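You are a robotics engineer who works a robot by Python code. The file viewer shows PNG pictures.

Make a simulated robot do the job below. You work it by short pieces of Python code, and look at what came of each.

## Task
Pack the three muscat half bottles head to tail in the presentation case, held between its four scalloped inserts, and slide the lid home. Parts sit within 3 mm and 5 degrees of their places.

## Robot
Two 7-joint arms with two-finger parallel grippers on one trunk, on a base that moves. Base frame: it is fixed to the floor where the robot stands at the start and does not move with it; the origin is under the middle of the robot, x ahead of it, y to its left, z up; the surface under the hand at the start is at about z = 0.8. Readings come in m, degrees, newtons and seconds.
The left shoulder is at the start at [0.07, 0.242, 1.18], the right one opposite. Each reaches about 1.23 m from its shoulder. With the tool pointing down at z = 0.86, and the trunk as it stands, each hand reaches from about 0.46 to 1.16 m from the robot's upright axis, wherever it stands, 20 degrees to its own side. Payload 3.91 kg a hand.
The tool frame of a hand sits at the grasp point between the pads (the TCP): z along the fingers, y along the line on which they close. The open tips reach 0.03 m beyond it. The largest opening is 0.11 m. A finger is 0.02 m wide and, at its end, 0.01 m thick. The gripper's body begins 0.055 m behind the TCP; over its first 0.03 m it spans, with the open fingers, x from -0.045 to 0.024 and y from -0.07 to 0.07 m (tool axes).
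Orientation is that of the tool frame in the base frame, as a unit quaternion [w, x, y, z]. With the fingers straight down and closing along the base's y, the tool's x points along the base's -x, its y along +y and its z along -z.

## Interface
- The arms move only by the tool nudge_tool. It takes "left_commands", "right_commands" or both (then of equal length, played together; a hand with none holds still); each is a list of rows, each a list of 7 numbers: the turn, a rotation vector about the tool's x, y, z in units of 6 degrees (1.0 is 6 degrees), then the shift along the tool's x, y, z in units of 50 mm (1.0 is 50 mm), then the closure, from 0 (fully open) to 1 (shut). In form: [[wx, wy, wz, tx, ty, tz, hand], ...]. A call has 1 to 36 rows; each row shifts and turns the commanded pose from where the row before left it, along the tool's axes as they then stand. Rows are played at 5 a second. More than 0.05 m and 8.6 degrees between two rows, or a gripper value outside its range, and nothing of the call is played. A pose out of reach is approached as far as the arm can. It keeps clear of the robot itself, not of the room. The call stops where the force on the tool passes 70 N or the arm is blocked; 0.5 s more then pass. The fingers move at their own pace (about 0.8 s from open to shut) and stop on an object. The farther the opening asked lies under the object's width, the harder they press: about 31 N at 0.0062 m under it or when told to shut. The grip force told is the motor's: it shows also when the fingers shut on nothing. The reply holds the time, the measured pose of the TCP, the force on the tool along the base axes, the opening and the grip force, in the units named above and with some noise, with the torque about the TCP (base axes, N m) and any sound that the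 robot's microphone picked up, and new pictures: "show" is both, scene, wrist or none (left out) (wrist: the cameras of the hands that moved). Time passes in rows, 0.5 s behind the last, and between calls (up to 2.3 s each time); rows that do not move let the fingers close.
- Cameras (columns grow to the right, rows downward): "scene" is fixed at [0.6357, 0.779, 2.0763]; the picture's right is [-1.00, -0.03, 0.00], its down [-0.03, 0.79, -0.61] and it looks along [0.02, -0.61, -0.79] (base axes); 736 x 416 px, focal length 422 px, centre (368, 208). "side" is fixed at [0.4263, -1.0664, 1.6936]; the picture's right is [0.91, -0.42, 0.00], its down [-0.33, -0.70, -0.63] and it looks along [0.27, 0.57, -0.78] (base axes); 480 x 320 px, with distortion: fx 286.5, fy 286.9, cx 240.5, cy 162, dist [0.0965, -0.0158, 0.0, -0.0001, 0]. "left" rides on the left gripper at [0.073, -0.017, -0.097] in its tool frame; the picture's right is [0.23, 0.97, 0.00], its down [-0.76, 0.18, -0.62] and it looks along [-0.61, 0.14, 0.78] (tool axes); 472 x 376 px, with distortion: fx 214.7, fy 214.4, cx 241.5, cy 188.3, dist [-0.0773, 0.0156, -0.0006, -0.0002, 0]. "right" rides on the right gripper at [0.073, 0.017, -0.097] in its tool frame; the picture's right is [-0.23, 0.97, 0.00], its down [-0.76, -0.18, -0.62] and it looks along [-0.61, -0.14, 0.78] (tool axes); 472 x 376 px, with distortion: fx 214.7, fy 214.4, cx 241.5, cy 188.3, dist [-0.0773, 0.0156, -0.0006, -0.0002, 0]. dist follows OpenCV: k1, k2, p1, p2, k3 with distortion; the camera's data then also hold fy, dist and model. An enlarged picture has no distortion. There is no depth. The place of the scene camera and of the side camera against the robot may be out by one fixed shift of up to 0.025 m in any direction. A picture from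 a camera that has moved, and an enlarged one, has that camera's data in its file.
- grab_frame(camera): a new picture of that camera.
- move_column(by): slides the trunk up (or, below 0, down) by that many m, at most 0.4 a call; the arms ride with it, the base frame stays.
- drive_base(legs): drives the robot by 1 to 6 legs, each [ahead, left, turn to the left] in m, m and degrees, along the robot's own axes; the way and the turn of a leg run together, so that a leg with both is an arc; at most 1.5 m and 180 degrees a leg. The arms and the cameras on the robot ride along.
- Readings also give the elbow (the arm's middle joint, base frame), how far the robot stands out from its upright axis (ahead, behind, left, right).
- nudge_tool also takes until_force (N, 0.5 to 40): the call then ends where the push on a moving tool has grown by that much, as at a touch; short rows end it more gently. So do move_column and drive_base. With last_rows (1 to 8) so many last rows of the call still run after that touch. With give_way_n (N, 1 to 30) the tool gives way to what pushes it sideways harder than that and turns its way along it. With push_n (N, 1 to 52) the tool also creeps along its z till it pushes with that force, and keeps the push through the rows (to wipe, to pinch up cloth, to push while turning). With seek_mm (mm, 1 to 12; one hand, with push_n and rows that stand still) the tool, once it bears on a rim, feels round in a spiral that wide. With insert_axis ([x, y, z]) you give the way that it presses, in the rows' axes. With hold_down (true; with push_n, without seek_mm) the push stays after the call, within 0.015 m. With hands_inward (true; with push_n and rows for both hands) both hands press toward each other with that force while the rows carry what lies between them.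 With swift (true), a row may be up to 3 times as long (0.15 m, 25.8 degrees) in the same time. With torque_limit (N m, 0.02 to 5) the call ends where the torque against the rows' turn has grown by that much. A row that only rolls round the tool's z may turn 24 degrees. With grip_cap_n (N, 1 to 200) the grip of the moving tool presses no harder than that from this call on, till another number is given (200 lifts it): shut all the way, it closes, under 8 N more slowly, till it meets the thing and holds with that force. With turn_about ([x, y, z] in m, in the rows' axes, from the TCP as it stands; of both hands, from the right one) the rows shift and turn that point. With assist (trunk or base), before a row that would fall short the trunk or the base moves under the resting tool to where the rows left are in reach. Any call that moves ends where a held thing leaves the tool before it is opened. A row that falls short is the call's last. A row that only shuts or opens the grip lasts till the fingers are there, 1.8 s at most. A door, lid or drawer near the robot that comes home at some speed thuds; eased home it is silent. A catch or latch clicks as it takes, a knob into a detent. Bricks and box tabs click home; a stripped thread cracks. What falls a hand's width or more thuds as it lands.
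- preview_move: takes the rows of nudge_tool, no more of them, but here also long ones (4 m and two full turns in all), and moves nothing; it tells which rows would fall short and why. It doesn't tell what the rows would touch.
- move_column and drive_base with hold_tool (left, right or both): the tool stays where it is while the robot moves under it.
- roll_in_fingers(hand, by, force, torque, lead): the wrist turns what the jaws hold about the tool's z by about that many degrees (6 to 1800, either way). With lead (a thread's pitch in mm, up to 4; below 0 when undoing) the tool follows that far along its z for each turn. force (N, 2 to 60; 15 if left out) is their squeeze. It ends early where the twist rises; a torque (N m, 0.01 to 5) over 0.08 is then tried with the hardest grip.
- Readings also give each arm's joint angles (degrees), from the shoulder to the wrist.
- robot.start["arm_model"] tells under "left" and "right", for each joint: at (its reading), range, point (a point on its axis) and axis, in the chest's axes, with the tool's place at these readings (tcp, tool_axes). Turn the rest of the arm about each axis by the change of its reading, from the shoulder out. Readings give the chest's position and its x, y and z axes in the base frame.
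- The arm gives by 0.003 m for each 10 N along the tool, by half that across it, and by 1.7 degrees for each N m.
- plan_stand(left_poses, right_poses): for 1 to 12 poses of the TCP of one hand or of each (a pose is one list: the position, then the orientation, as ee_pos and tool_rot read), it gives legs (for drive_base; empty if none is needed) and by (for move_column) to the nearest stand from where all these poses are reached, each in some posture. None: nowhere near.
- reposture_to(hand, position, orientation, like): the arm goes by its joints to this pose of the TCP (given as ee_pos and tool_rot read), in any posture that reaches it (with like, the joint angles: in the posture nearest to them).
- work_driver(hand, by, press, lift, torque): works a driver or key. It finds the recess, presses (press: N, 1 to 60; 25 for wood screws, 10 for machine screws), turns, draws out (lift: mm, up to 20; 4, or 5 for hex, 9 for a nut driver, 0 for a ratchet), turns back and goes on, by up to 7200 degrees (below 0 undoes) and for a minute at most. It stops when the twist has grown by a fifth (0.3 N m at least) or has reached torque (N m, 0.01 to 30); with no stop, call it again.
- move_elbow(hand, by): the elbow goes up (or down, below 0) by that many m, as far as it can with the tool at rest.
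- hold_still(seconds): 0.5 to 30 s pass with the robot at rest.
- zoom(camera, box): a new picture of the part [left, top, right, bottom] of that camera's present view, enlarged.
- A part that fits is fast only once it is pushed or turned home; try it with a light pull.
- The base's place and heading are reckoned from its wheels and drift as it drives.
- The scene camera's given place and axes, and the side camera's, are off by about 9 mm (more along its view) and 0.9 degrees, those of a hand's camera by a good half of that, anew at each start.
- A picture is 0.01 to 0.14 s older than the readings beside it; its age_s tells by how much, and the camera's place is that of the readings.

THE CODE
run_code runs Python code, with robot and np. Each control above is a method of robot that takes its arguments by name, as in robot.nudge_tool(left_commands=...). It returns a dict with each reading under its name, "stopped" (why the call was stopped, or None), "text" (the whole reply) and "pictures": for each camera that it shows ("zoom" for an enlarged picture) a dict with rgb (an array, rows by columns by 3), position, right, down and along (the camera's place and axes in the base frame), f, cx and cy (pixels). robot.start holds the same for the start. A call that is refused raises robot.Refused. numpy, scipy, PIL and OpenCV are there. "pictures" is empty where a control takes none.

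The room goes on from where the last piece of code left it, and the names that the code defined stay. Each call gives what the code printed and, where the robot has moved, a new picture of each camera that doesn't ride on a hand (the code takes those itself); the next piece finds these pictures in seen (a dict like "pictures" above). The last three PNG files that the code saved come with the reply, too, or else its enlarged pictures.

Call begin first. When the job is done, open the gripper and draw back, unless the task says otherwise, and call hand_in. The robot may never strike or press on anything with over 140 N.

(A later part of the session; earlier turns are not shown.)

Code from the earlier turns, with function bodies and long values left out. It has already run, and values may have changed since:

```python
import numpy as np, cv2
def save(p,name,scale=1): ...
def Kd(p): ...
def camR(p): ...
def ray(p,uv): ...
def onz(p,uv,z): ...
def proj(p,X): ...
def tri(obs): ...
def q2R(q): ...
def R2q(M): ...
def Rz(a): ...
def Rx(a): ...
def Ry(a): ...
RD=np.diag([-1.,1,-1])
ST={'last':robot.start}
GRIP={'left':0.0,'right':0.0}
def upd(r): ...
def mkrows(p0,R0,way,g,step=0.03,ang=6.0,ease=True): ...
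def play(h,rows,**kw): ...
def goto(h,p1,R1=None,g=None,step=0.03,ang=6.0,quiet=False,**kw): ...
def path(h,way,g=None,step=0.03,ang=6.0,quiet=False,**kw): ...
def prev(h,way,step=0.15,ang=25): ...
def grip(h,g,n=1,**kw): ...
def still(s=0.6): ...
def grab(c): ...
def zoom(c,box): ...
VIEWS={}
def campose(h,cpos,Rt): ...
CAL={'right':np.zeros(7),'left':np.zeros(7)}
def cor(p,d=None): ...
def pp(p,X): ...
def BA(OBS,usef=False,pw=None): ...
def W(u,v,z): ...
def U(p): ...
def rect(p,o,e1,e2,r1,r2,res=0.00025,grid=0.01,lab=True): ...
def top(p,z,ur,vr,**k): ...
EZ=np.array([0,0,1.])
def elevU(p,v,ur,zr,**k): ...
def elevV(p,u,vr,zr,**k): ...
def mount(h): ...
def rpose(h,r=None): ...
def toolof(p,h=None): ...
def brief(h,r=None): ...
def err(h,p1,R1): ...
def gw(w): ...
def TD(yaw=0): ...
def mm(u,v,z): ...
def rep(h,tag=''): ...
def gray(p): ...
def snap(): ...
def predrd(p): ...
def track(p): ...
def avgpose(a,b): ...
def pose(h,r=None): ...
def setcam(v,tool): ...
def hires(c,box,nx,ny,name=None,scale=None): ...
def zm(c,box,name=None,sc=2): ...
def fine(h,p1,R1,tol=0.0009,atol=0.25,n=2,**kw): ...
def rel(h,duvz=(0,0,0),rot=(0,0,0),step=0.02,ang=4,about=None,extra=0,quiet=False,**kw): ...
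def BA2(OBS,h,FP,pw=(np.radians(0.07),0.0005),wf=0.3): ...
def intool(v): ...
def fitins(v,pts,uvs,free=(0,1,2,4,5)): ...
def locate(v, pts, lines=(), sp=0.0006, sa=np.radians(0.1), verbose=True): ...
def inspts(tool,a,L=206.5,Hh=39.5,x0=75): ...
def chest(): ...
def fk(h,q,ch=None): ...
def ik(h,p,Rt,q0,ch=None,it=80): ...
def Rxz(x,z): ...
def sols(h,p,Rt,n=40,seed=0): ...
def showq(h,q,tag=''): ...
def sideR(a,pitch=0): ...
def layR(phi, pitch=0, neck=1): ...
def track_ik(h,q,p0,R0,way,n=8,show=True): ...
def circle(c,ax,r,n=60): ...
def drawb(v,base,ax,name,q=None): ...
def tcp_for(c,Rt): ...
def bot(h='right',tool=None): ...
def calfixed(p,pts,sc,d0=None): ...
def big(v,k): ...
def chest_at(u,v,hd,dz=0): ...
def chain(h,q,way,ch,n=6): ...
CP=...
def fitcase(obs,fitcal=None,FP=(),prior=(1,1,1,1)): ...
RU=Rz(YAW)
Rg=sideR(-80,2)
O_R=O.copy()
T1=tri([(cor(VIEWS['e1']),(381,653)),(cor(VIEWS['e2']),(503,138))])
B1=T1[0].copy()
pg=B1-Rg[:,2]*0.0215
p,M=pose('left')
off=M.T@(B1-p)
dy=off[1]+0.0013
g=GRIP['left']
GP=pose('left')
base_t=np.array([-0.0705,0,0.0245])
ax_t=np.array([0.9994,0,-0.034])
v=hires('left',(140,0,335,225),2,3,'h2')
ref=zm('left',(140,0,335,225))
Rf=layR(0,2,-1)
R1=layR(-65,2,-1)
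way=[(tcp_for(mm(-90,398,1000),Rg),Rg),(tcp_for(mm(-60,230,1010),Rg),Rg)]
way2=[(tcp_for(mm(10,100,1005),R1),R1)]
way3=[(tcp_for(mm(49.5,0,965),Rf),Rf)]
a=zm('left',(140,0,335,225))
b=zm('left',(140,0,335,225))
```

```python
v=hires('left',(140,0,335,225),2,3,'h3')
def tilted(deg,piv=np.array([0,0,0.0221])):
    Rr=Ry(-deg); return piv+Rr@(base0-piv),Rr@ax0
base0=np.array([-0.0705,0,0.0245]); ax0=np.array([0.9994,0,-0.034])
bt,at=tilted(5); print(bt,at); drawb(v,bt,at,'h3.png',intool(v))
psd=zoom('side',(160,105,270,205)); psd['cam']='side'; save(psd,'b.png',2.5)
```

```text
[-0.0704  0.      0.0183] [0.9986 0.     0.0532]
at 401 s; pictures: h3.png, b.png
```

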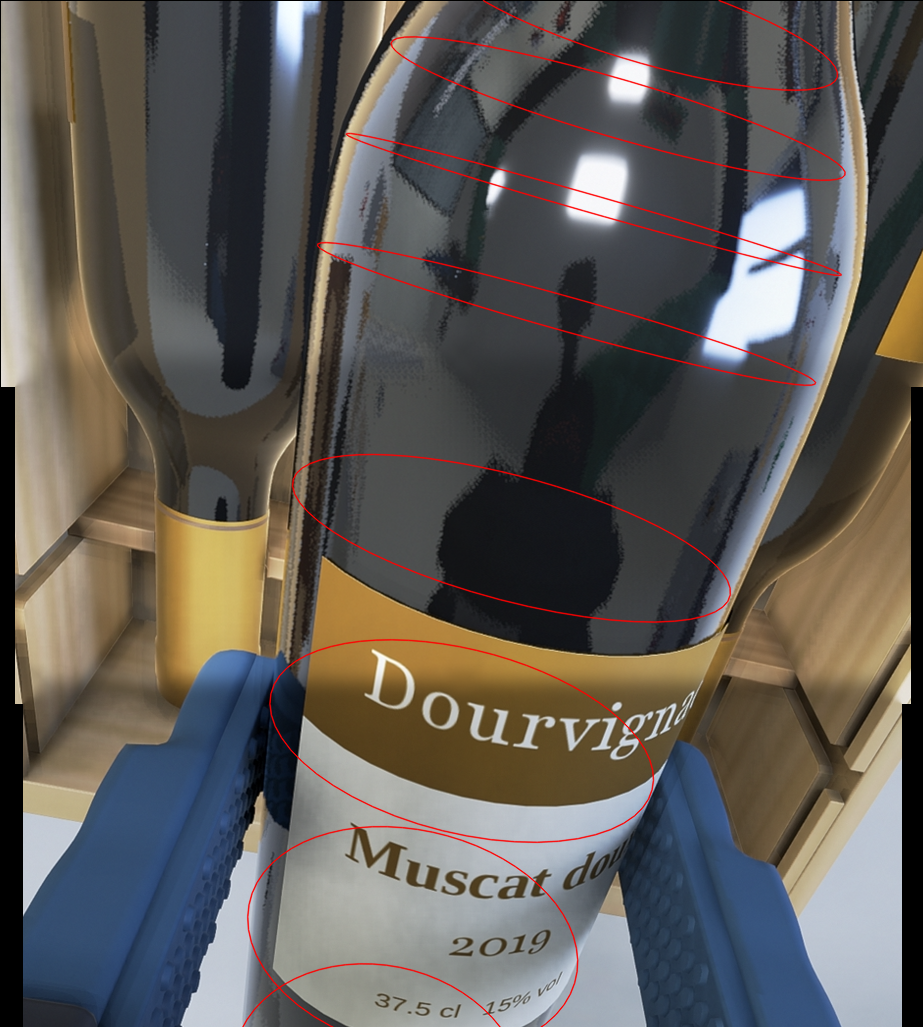

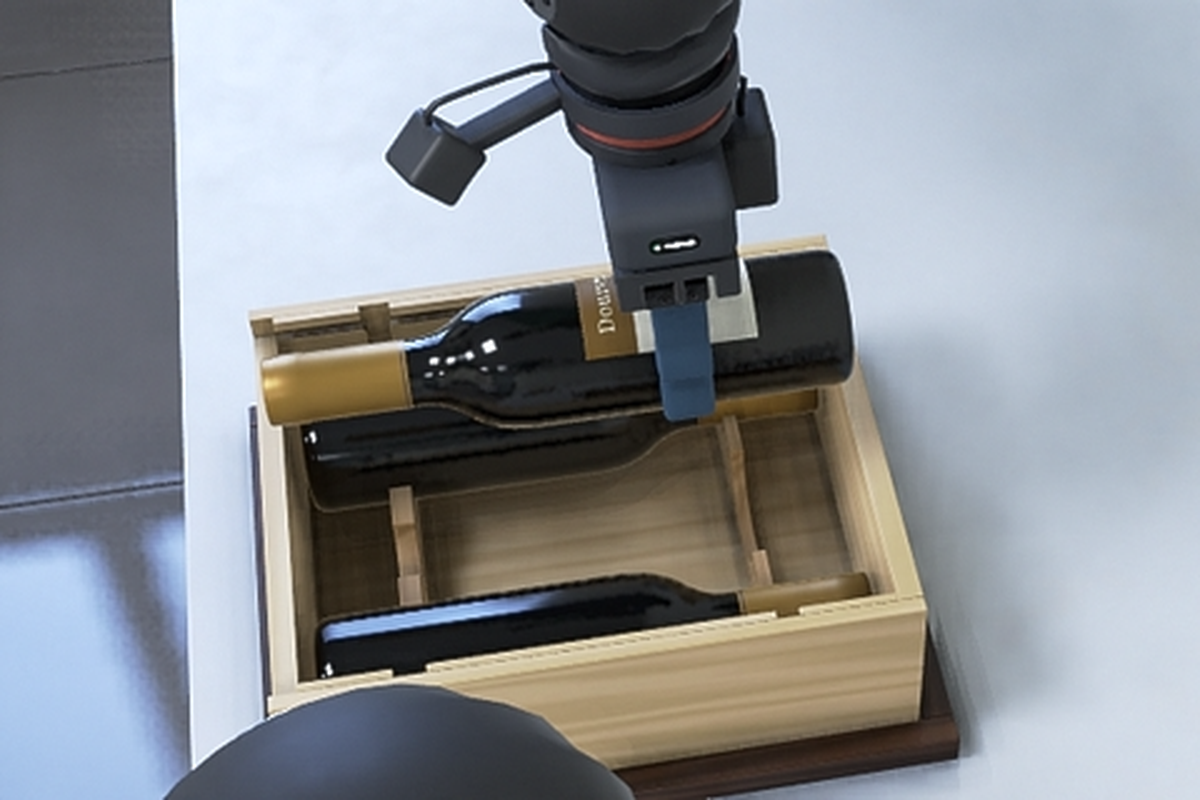

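```python
CAL['side']=np.zeros(7)
CAL['side']=calfixed(psd,[(CP['NL'],(249,312)),(CP['FL'],(824,234)),(CP['FR'],(927,609)),(CP['Rb'],(391,671)),(CP['Rc'],(425,665)),(CP['Rd'],(775,611)),(CP['Re'],(800,607)),(CP['FRi'],(895,600))],2.5)
goto('left',tcp_for(mm(49.5,0,922),Rf),Rf,step=0.006,until_force=4)
fine('left',tcp_for(mm(49.5,0,920),Rf),Rf,until_force=4); bot('left')
p,M=pose('left'); vv=big(zm('side',(165,130,260,195)),3); drawb(vv,p+M@base_t,M@ax_t,'a.png')
v=hires('left',(110,0,370,225),3,3,'h3')
```

```text
[-0.0589  0.2147  0.3498] [10.1694 18.1028  2.8545] [-0.  -0.1 -0.1 -0.1 -0.9 -0.2 -0.  -0.3  0.5  0.1 -0.2  0.2 -1.1  0.4  2.  -0.  -0.1  0.2  0.4  0.5  0.9  0.1]
l t403.4 uvz [ 49.8   0.7 942.8] rd [-1.2 -0.1  0.1] x [-0.9993 -0.004  -0.0376] z [ 0.0376  0.0015 -0.9993] F [-0.1 -0.3 -7.8] T [ 0.03 -0.16  0.  ] w 0.0575 gf 31.1 q [ 107    8 -119   81  -70   66 -114] stop None
  fine: err 1.71 mm 0.31 deg
l t404.9 uvz [ 50.    0.8 942.8] rd [-0.9  0.4 -0.7] x [-0.9995  0.004  -0.0313] z [ 0.0313 -0.0009 -0.9995] F [ 0.2  0.3 -7.6] T [ 0.03 -0.16 -0.02] w 0.0575 gf 30.9 q [ 107    8 -119   81  -70   66 -114] stop None
   base [121.3   0.5 920.6] mid [ 26.3   0.9 920.8] top [-118.7    1.5  921.2]
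at 405 s; pictures: scene, side, a.png, h3.png
```

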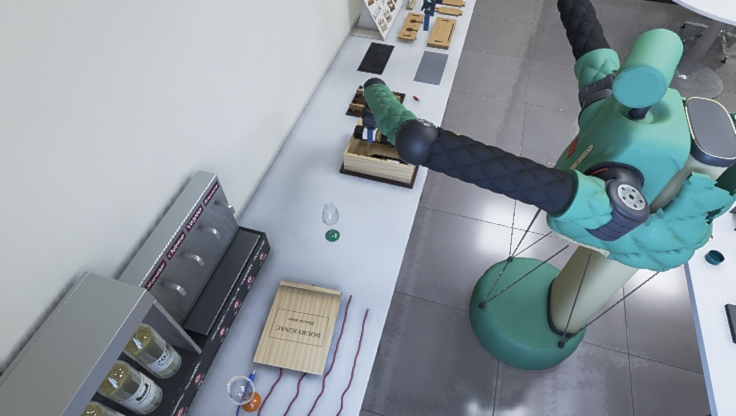

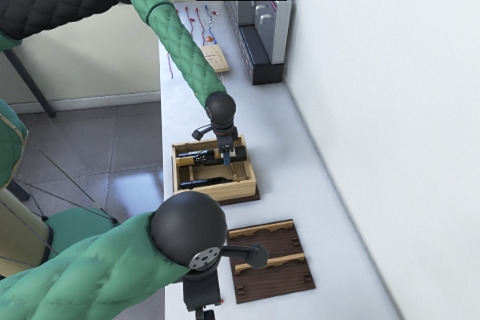

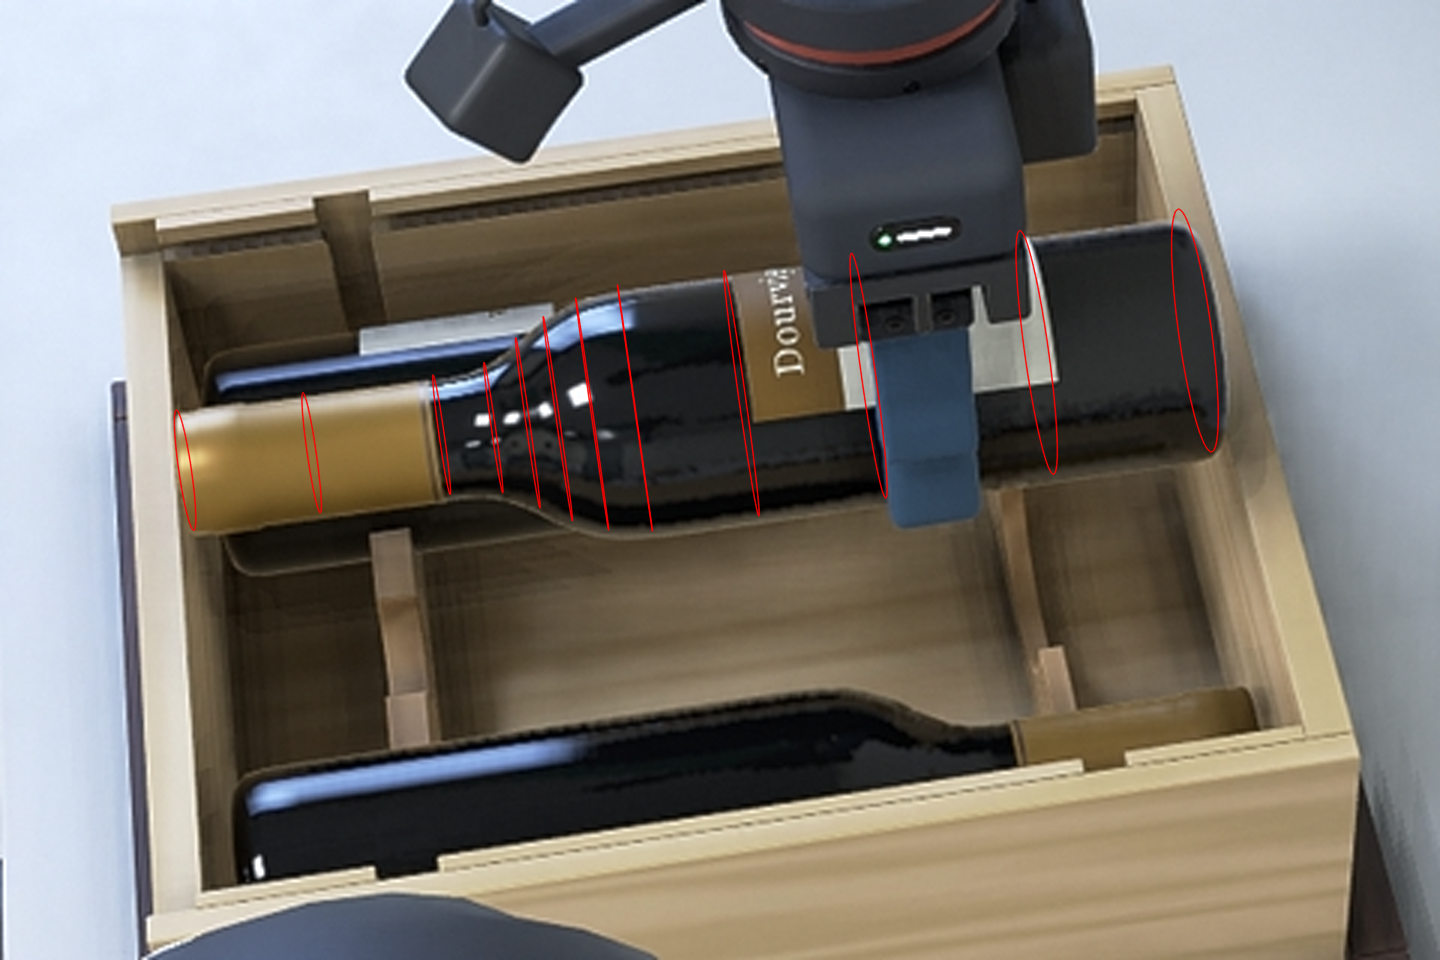

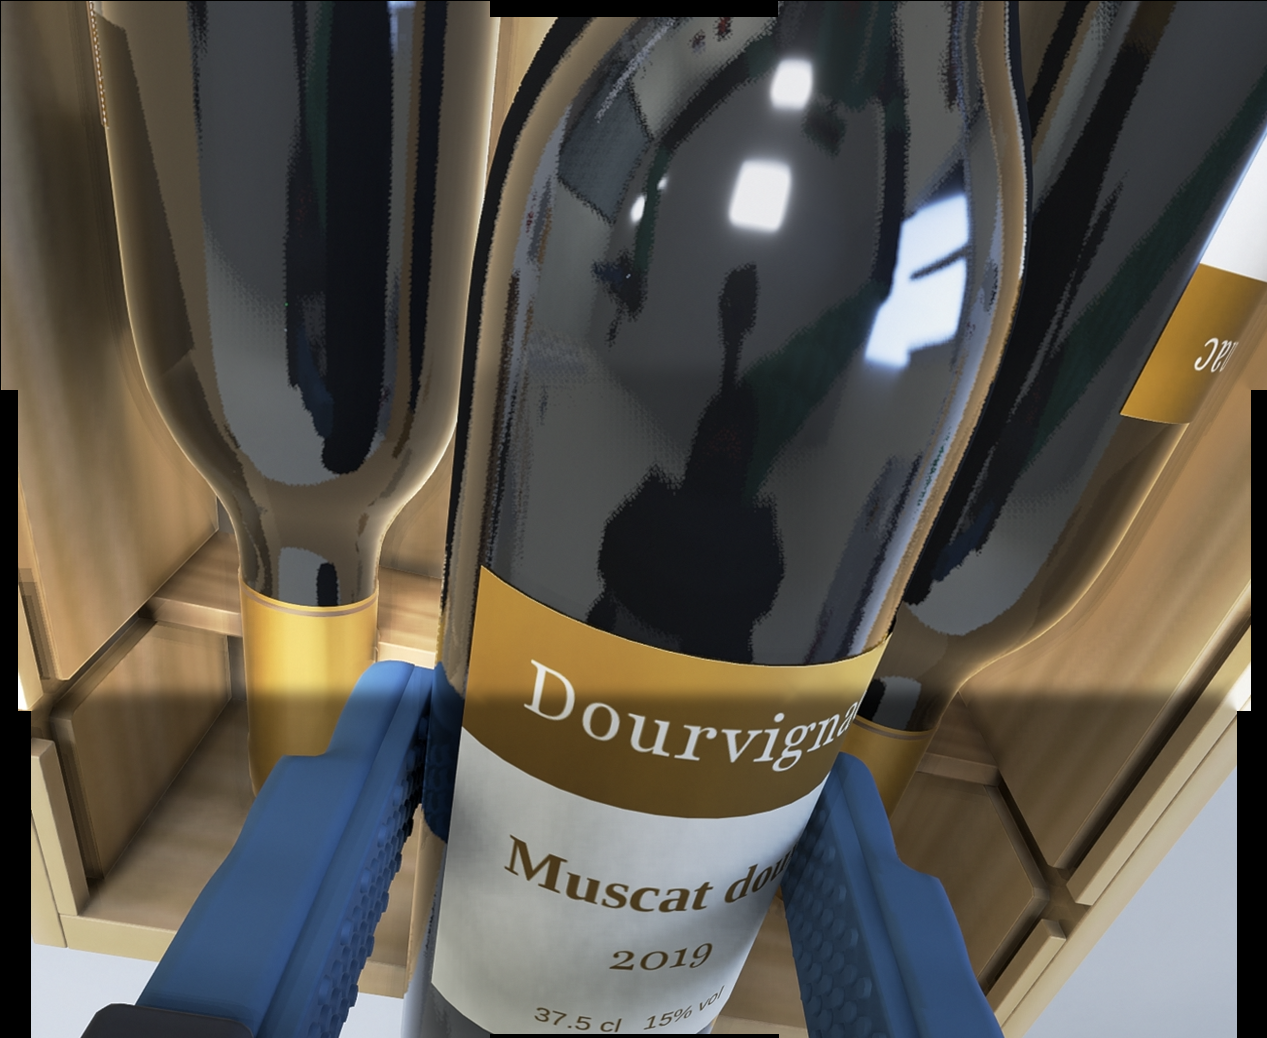

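```python
r=rel('left',(-1.0,-0.7,-35),step=0.004,until_force=4,extra=2); bot('left')
if not r['stopped']:
    r=rel('left',(0,0,-25),step=0.003,until_force=4,extra=2); bot('left')
if not r['stopped']:
    r=rel('left',(0,0,-19),step=0.001,until_force=5,extra=2); bot('left')
still(1); brief('left'); bot('left')
p,M=pose('left'); vv=big(zm('side',(165,130,260,195)),3); drawb(vv,p+M@base_t,M@ax_t,'a.png')
```

```text
l t407.6 uvz [ 48.8  -0.  908.7] rd [-0.2 -0.1  0.1] x [-0.9995  0.0056 -0.0299] z [ 0.0299 -0.0004 -0.9996] F [ 0.1 -0.5 -7.2] T [ 0.01 -0.12 -0.03] w 0.0575 gf 31.2 q [ 105    7 -120   81  -71   64 -114] stop None
   base [120.   -0.4 886.3] mid [ 25.    0.1 886.7] top [-119.9    0.9  887.3]
l t410.1 uvz [ 49.9  -0.  881.7] rd [-0.6  0.2 -1.1] x [-0.9995  0.0053 -0.0302] z [ 0.0301 -0.0008 -0.9995] F [ 1.   0.2 -7. ] T [ 0.   -0.13  0.02] w 0.0575 gf 31.8 q [ 103    7 -121   80  -72   63 -114] stop None
   base [121.1  -0.4 859.3] mid [ 26.1   0.1 859.7] top [-118.9    0.9  860.2]
STOPPED: stopped in row 16 (left hand): the force on the tool changed by as much as was asked; the commanded pose now lies on the row's line, as far along as the tool got
l t413.9 uvz [ 48.7  -0.4 869.9] rd [-0.3 -0.2 -0.5] x [-0.9995  0.0046 -0.0326] z [ 0.0326 -0.0008 -0.9995] F [ 0.2 -0.  -6.5] T [-0.01 -0.18 -0.01] w 0.0575 gf 30.8 q [ 103    6 -122   80  -72   62 -114] stop stopped in row 16 (left hand): the force on the tool changed by as much as was asked; the commanded pose now lies on the row's line, as far along as the tool got
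   base [119.9  -0.8 847.7] mid [ 24.9  -0.4 847.8] top [-120.1    0.3  848.1]
l t414.9 uvz [ 48.7  -0.5 869.9] rd [-0.3 -0.2 -0.5] x [-0.9995  0.0046 -0.0323] z [ 0.0323 -0.0009 -0.9995] F [ 0.2  0.4 -5.6] T [ 0.04 -0.16  0.  ] w 0.0575 gf 31.2 q [ 103    6 -122   80  -72   62 -114] stop None
   base [119.9  -0.8 847.7] mid [ 24.9  -0.4 847.8] top [-120.1    0.3  848.1]
at 415 s; pictures: scene, side, a.png
```

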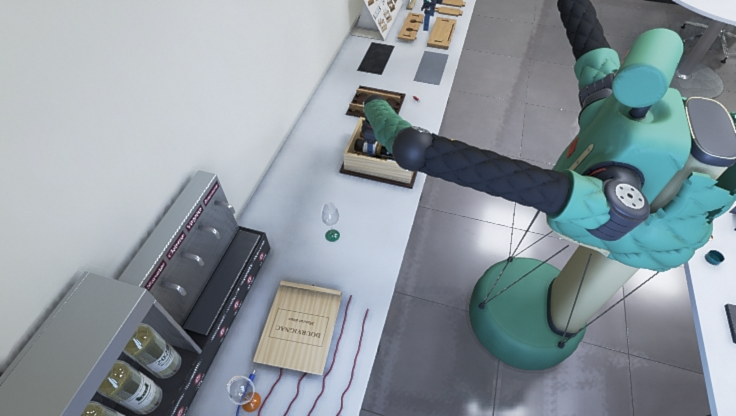

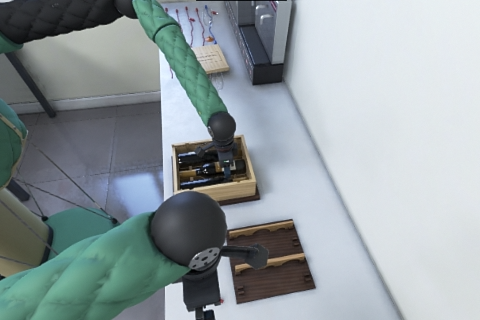

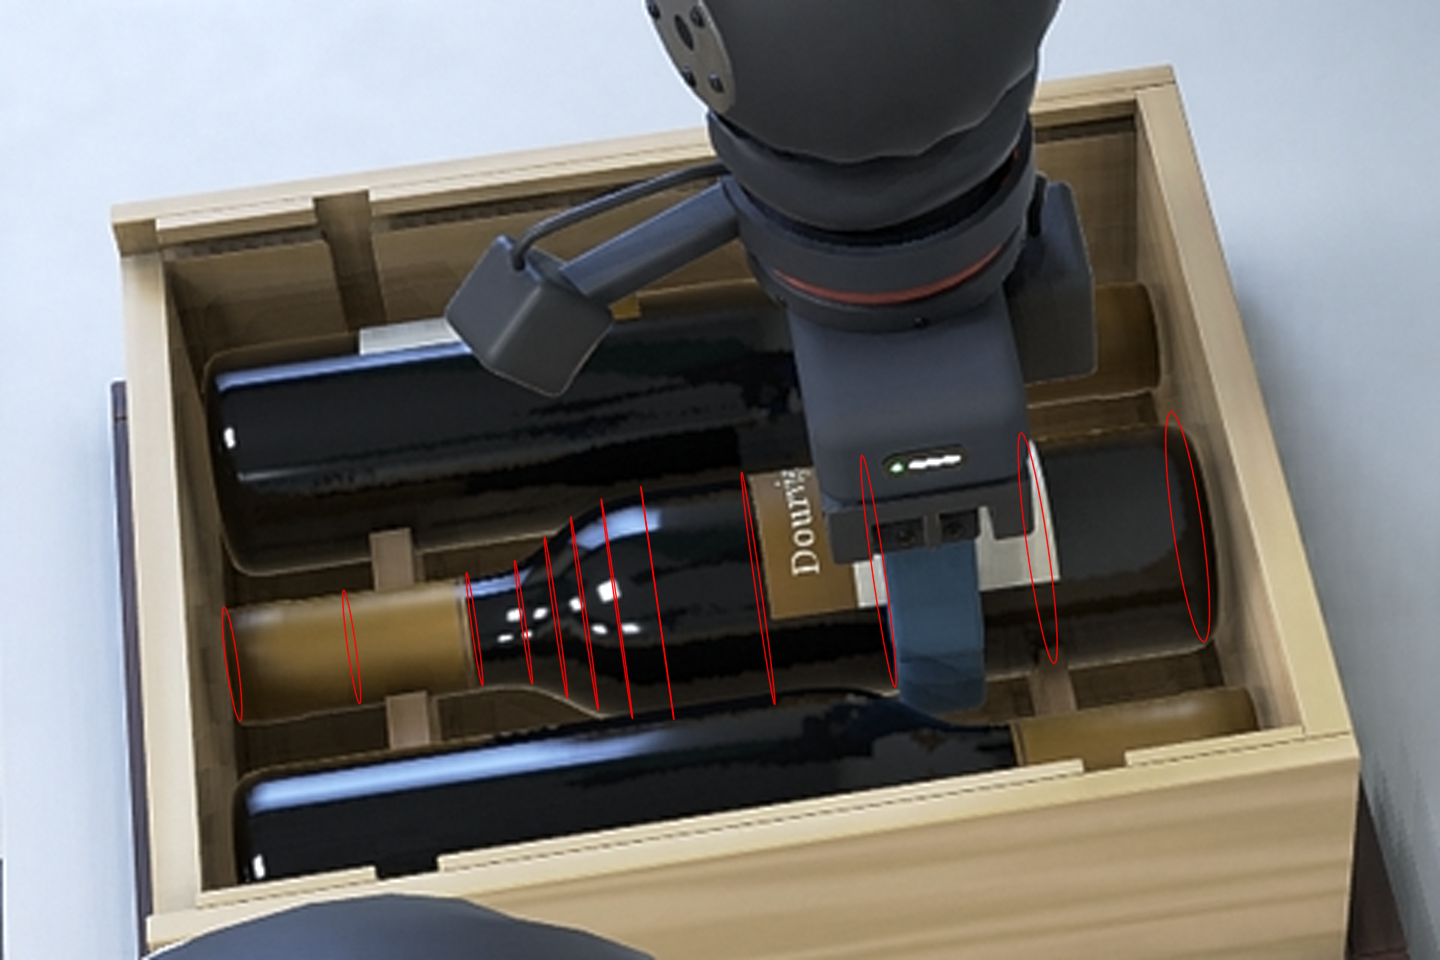

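```python
r=rel('left',(0,0,-2),step=0.0005,extra=3); bot('left')
grip('left',gw(0.0615),n=3); still(1); brief('left')
F=np.array(ST['last']['left_wrist_force'])
if np.linalg.norm(F)<4:
    r=rel('left',(0.5,0,15),step=0.003,until_force=5)
    if not r['stopped']:
        r=rel('left',(0,0,40),step=0.008,until_force=5)
    if not r['stopped']:
        Rv=RU@Ry(12)@RD
        path('left',[(mm(50,0,1030),Rf),(campose('left',mm(-60,0,1250),Rv),Rv)]); grip('left',0.0,n=2); still()
        v=hires('left',(140,0,350,205),3,3,'l4')
        save(top(v,0.8465,(-0.145,0.145),(-0.12,0.12),res=0.00022),'a.png')
```

```text
l t416.9 uvz [ 48.2  -0.1 870.5] rd [-0.2  0.5 -0.6] x [-0.9994  0.0041 -0.0341] z [ 0.0341  0.0001 -0.9994] F [ 0.1  1.8 -1.4] T [ 0.01 -0.2   0.02] w 0.0575 gf 31.2 q [ 103    6 -122   80  -73   62 -114] stop None
   base [119.5  -0.4 848.4] mid [ 24.5  -0.  848.4] top [-120.5    0.6  848.4]
l t418.6 uvz [ 48.2  -0.6 871.8] rd [-0.1  0.3  0.7] x [-0.9995  0.0045 -0.0306] z [ 0.0306  0.0011 -0.9995] F [ 0.6 -0.2 -1.3] T [ 0.02 -0.   -0.02] w 0.0618 gf 0.1 q [ 103    6 -122   80  -72   62 -114] stop None
l t419.6 uvz [ 48.   -0.4 871.8] rd [-0.1  0.3  0.7] x [-0.9995  0.0044 -0.0304] z [ 0.0304  0.0019 -0.9995] F [ 0.4  0.3 -0.3] T [0.02 0.01 0.03] w 0.0618 gf 0.1 q [ 103    6 -122   80  -72   62 -114] stop None
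l t421.4 uvz [ 49.5  -0.7 882.8] rd [-0.4  0.1 -0.3] x [-0.9995  0.0044 -0.0316] z [ 0.0316  0.0006 -0.9995] F [-0.1 -0.1 -0.4] T [0.03 0.02 0.  ] w 0.0618 gf 0.1 q [ 103    6 -121   80  -72   63 -114] stop None
l t423.6 uvz [ 50.7  -1.  924. ] rd [-0.6  0.2 -0.3] x [-0.9996  0.003  -0.0295] z [ 0.0295  0.0015 -0.9996] F [0.2 0.8 0. ] T [ 0.06  0.02 -0.01] w 0.0618 gf 0.0 q [ 105    7 -120   81  -71   65 -114] stop None
l t426.3 uvz [  -8.4   16.6 1140.2] rd [-0.4 -0.9  0.1] x [-0.9786  0.0052  0.2056] z [-0.2056  0.0001 -0.9786] F [ 0.6  0.6 -0.5] T [-0.    0.01  0.  ] w 0.0618 gf 0.0 q [ 116   12 -110   83  -53   85 -118] stop None
l t427.4 uvz [  -9.6   16.4 1140.5] rd [ 0.3 -0.5  0.1] x [-0.9781 -0.0019  0.2082] z [-0.2082 -0.0001 -0.9781] F [-0.3 -0.6  0.2] T [0. 0. 0.] w 0.11 gf 0.1 q [ 116   12 -110   83  -53   85 -117] stop None
at 428 s; pictures: scene, side, l4.png, a.png
```

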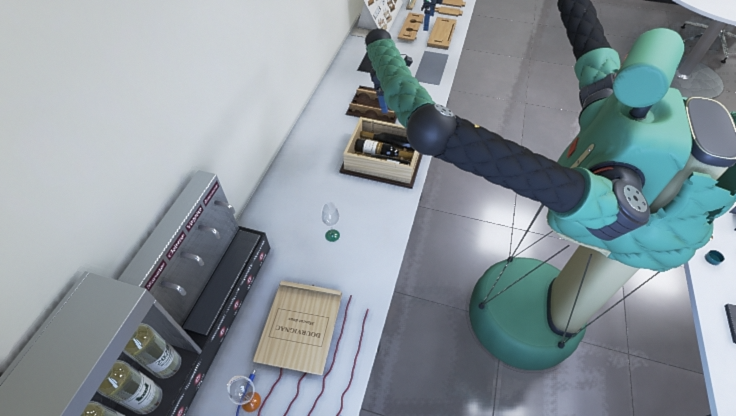

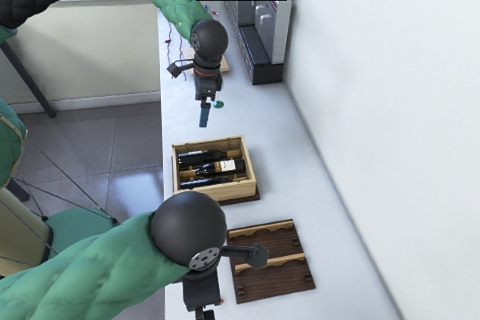

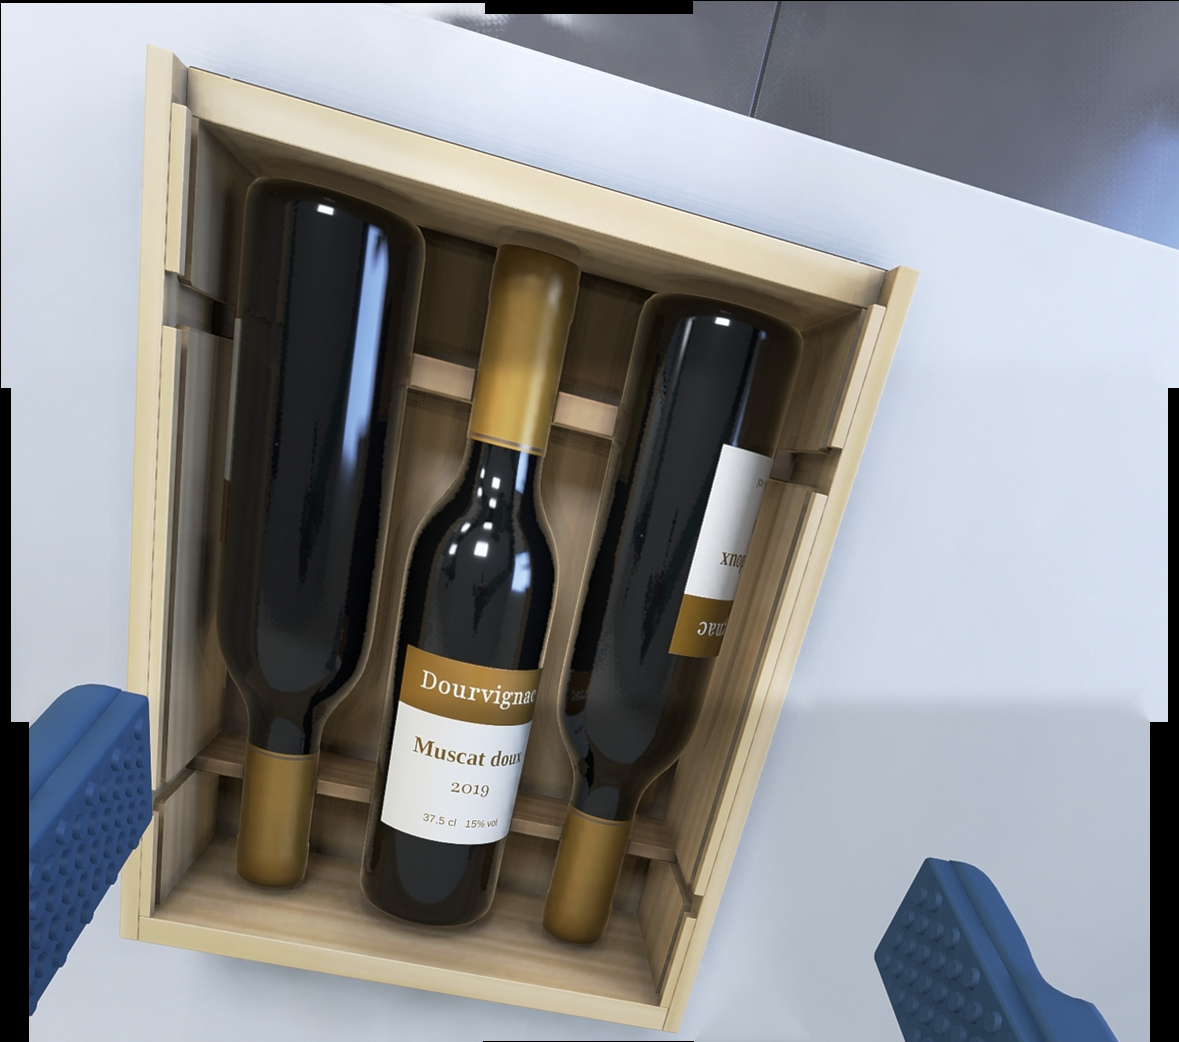

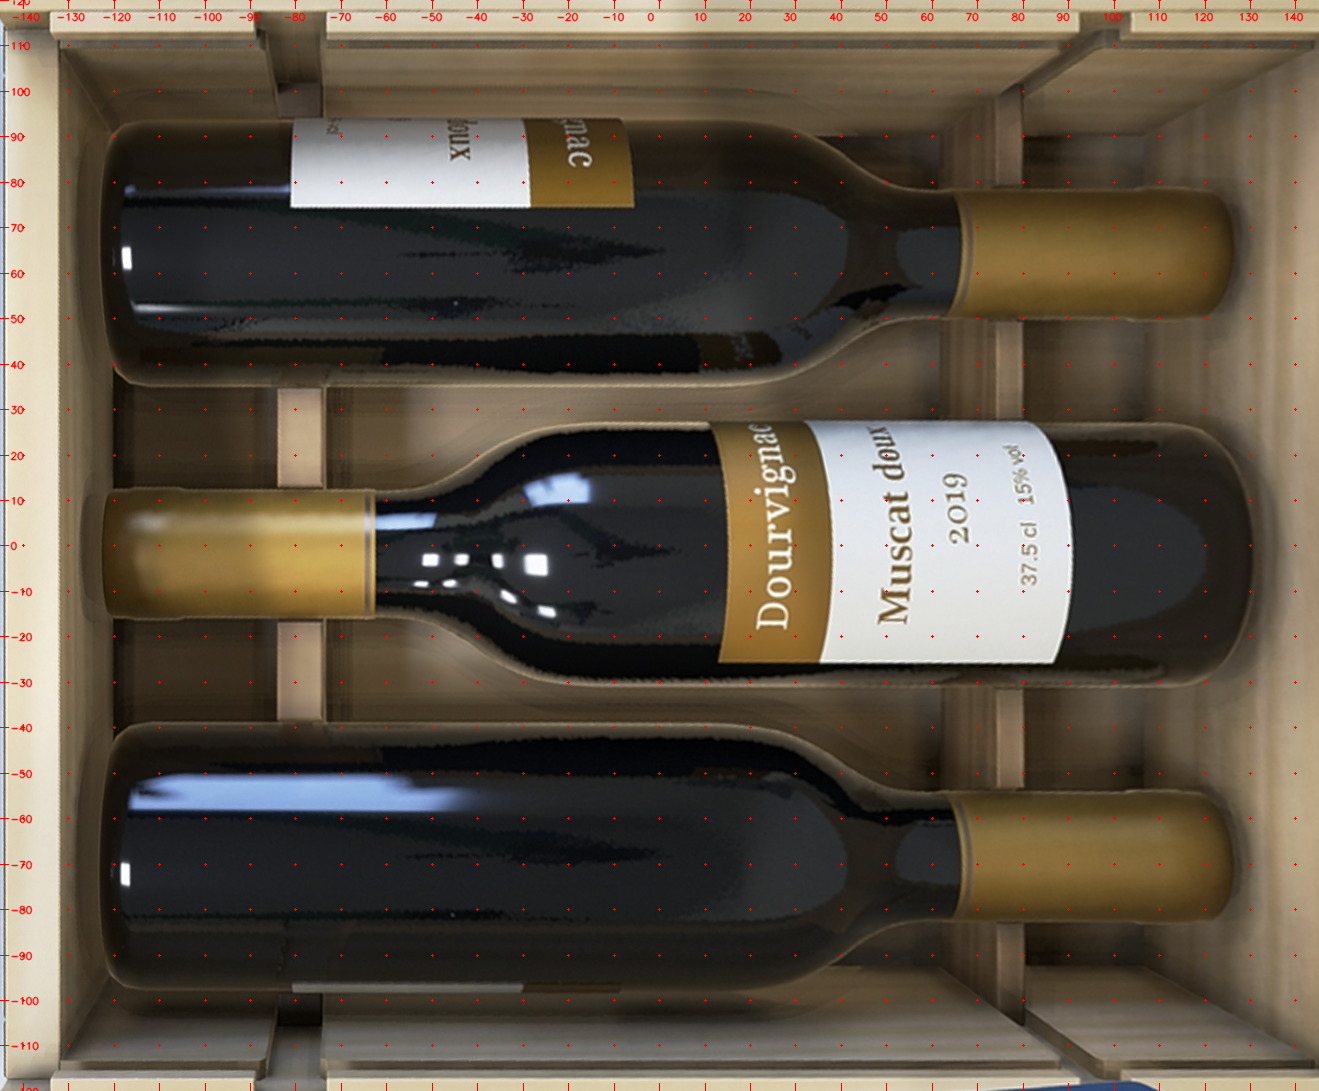

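```python
way=[(mm(-30,450,1180),TD(40))]
prev('left',way); path('left',way)
O=O_R.copy()
way=[(mm(149.7,-357,1000),TD(180)),(mm(149.7,-357,900),TD(180))]
prev('right',way+[(mm(149.7,-357,854),TD(180)),(mm(149.7,-357,1000),TD(180)),(mm(-78,26,990),TD(-90)),(mm(-78,26,897),TD(-90))])
path('right',way,g=gw(0.028))
fine('right',mm(149.7,-357,890),TD(180))
print(U(ST['last']['right_elbow']))
v=hires('right',(150,0,330,225),2,3,'g1')
save(top(v,0.8437,(0.13,0.24),(-0.39,-0.325),res=0.0001,grid=0.005),'a.png')
```

```text
3 rows: every row is in reach
l t431.6 uvz [ -28.4  449.1 1180.4] rd [ 0.2 -0.1 -0.3] x [-0.7707 -0.6372  0.0022] z [-0.0008 -0.0025 -1.    ] F [ 0.  -0.5 -0.2] T [ 0.01 -0.02 -0.01] w 0.11 gf 0.1 q [ 131   50 -124  102  -66   84  -97] stop None
10 rows: right hand would fall short: row 4, 10 (row 4: joint 1, 2 at its end (1 is at the shoulder); short by 0.041 m and 0.0 degrees; another posture of the arm reaches the last pose; with assist the robot looks for a place from which the rows are in reach)
r t435.2 uvz [ 150.4 -356.6  901.3] rd [-0.4 -0.8 -0.8] x [1.     0.0017 0.0028] z [ 0.0028 -0.0021 -1.    ] F [ 0.   0.2 -0.3] T [-0.01  0.01 -0.01] w 0.0275 gf 0.1 q [-65 146  26  70 -47  57  10] stop None
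  fine: err 3.03 mm 0.18 deg
r t436.9 uvz [ 147.  -355.8  890.8] rd [ 0.4 -0.4 -0.5] x [1.     0.0018 0.0024] z [ 0.0024 -0.0011 -1.    ] F [0.5 0.  0.1] T [-0.02 -0.01  0.01] w 0.0275 gf 0.0 q [-65 146  25  70 -46  56   9] stop None
[-0.2942 -0.4021  1.3473]
at 437 s; pictures: scene, side, g1.png, a.png
```

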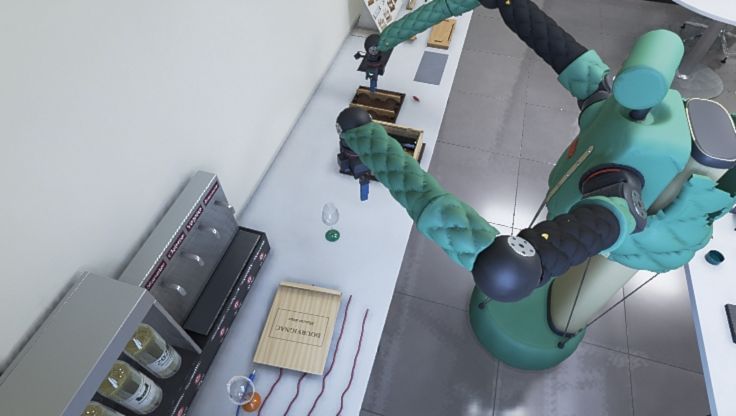

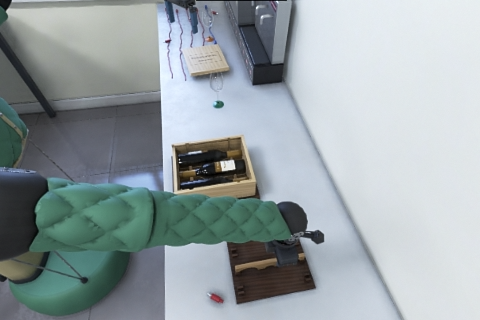

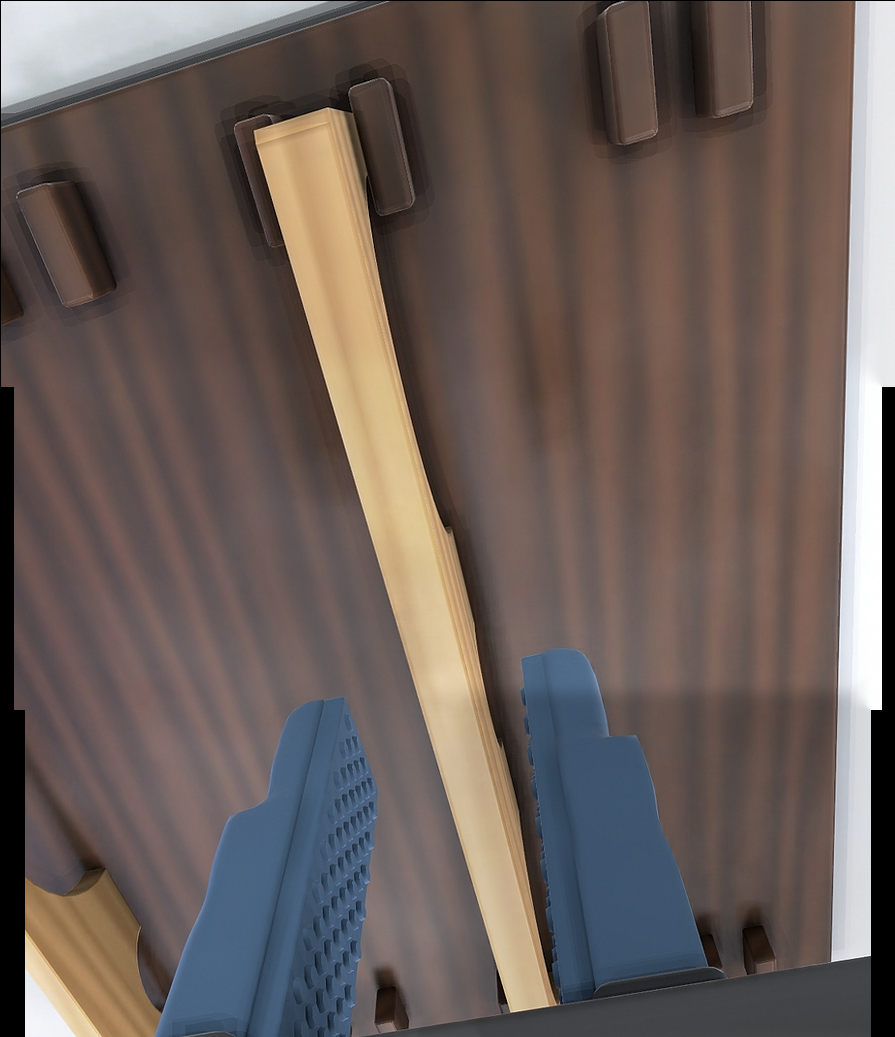

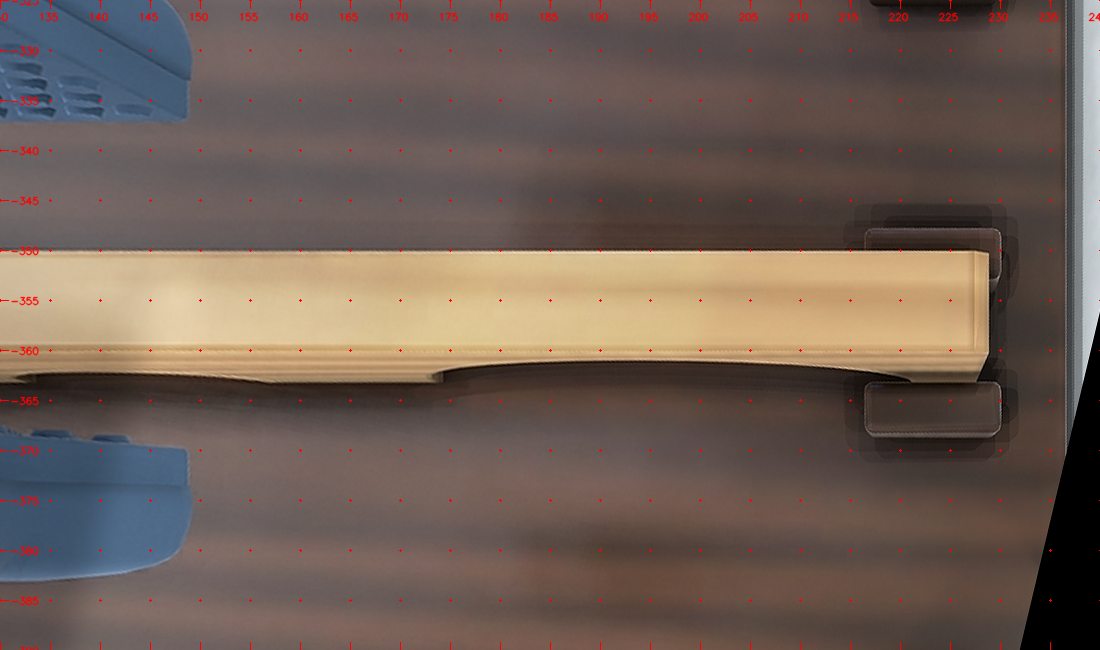

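```python
path('right',[(mm(140,-357,1000),TD(180)),(mm(-20,-400,1200),TD(180))])
pt=mm(-20,-400,1200)
q,ok=ik('right',pt,TD(180),[110,70,-99,100,-85,95,17]); print(ok); showq('right',q)
try:
    r=upd(robot.reposture_to(hand='right',position=[float(x) for x in pt],orientation=R2q(TD(180)),like=[float(x) for x in q])); brief('right')
except robot.Refused as e: print('refused',e)
way=[(mm(151,-356,1000),TD(180)),(mm(151,-356,900),TD(180))]
prev('right',way+[(mm(149.7,-357,854),TD(180)),(mm(149.7,-357,1000),TD(180)),(mm(-78,26,990),TD(-90)),(mm(-78,26,897),TD(-90))])
```

```text
r t440.4 uvz [ -18.3 -401.3 1199.6] rd [ 0.1 -1.  -0.3] x [ 1.     -0.0067  0.    ] z [ 0.      0.0013 -1.    ] F [ 0.1 -0.2 -0.5] T [0.01 0.   0.  ] w 0.0275 gf 0.0 q [-28 133  20  92 -53  75  15] stop None
True
 [112  65 -98  90 -80 102  26] elbow [-475. -579. 1281.] wrist [ -20. -400. 1390.]
r t450.7 uvz [ -19.5 -399.3 1200.7] rd [ 0.4 -0.6 -0.6] x [ 1.     -0.0038 -0.0013] z [-0.0013 -0.0028 -1.    ] F [-0.6 -0.4 -0.4] T [-0.02  0.05 -0.01] w 0.0275 gf 0.0 q [111  65 -95  92 -81 103  27] stop None
10 rows: every row is in reach
at 451 s; pictures: scene, side
```

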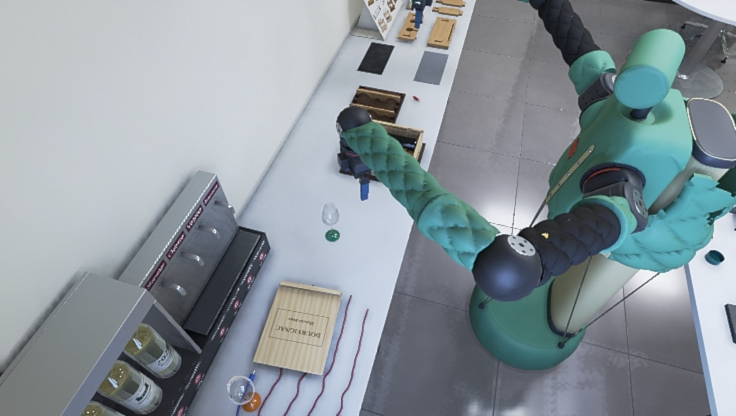

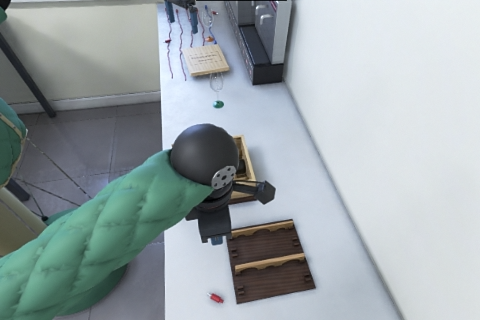

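```python
path('right',way)
fine('right',mm(151,-356,885),TD(180))
v=hires('right',(150,0,330,225),2,3,'g1')
save(top(v,0.8437,(0.13,0.24),(-0.39,-0.325),res=0.0001,grid=0.005),'a.png')
```

```text
r t454.9 uvz [ 151.3 -355.2  898.7] rd [ 0.3 -0.4 -1. ] x [1.     0.0049 0.0027] z [ 0.0026  0.0039 -1.    ] F [ 0.  -0.5 -0.2] T [ 0.02 -0.    0.01] w 0.0275 gf 0.1 q [  90   48 -100   69  -86   80   20] stop None
  fine: err 2.19 mm 0.28 deg
r t456.4 uvz [ 148.9 -356.3  885.6] rd [ 0.4 -0.7 -0.7] x [ 1.     -0.0037 -0.0003] z [-0.0003  0.0031 -1.    ] F [ 0.6 -0.   0.1] T [0.05 0.01 0.02] w 0.0275 gf 0.1 q [  90   48 -100   69  -86   79   20] stop None
at 456 s; pictures: scene, side, g1.png, a.png
```

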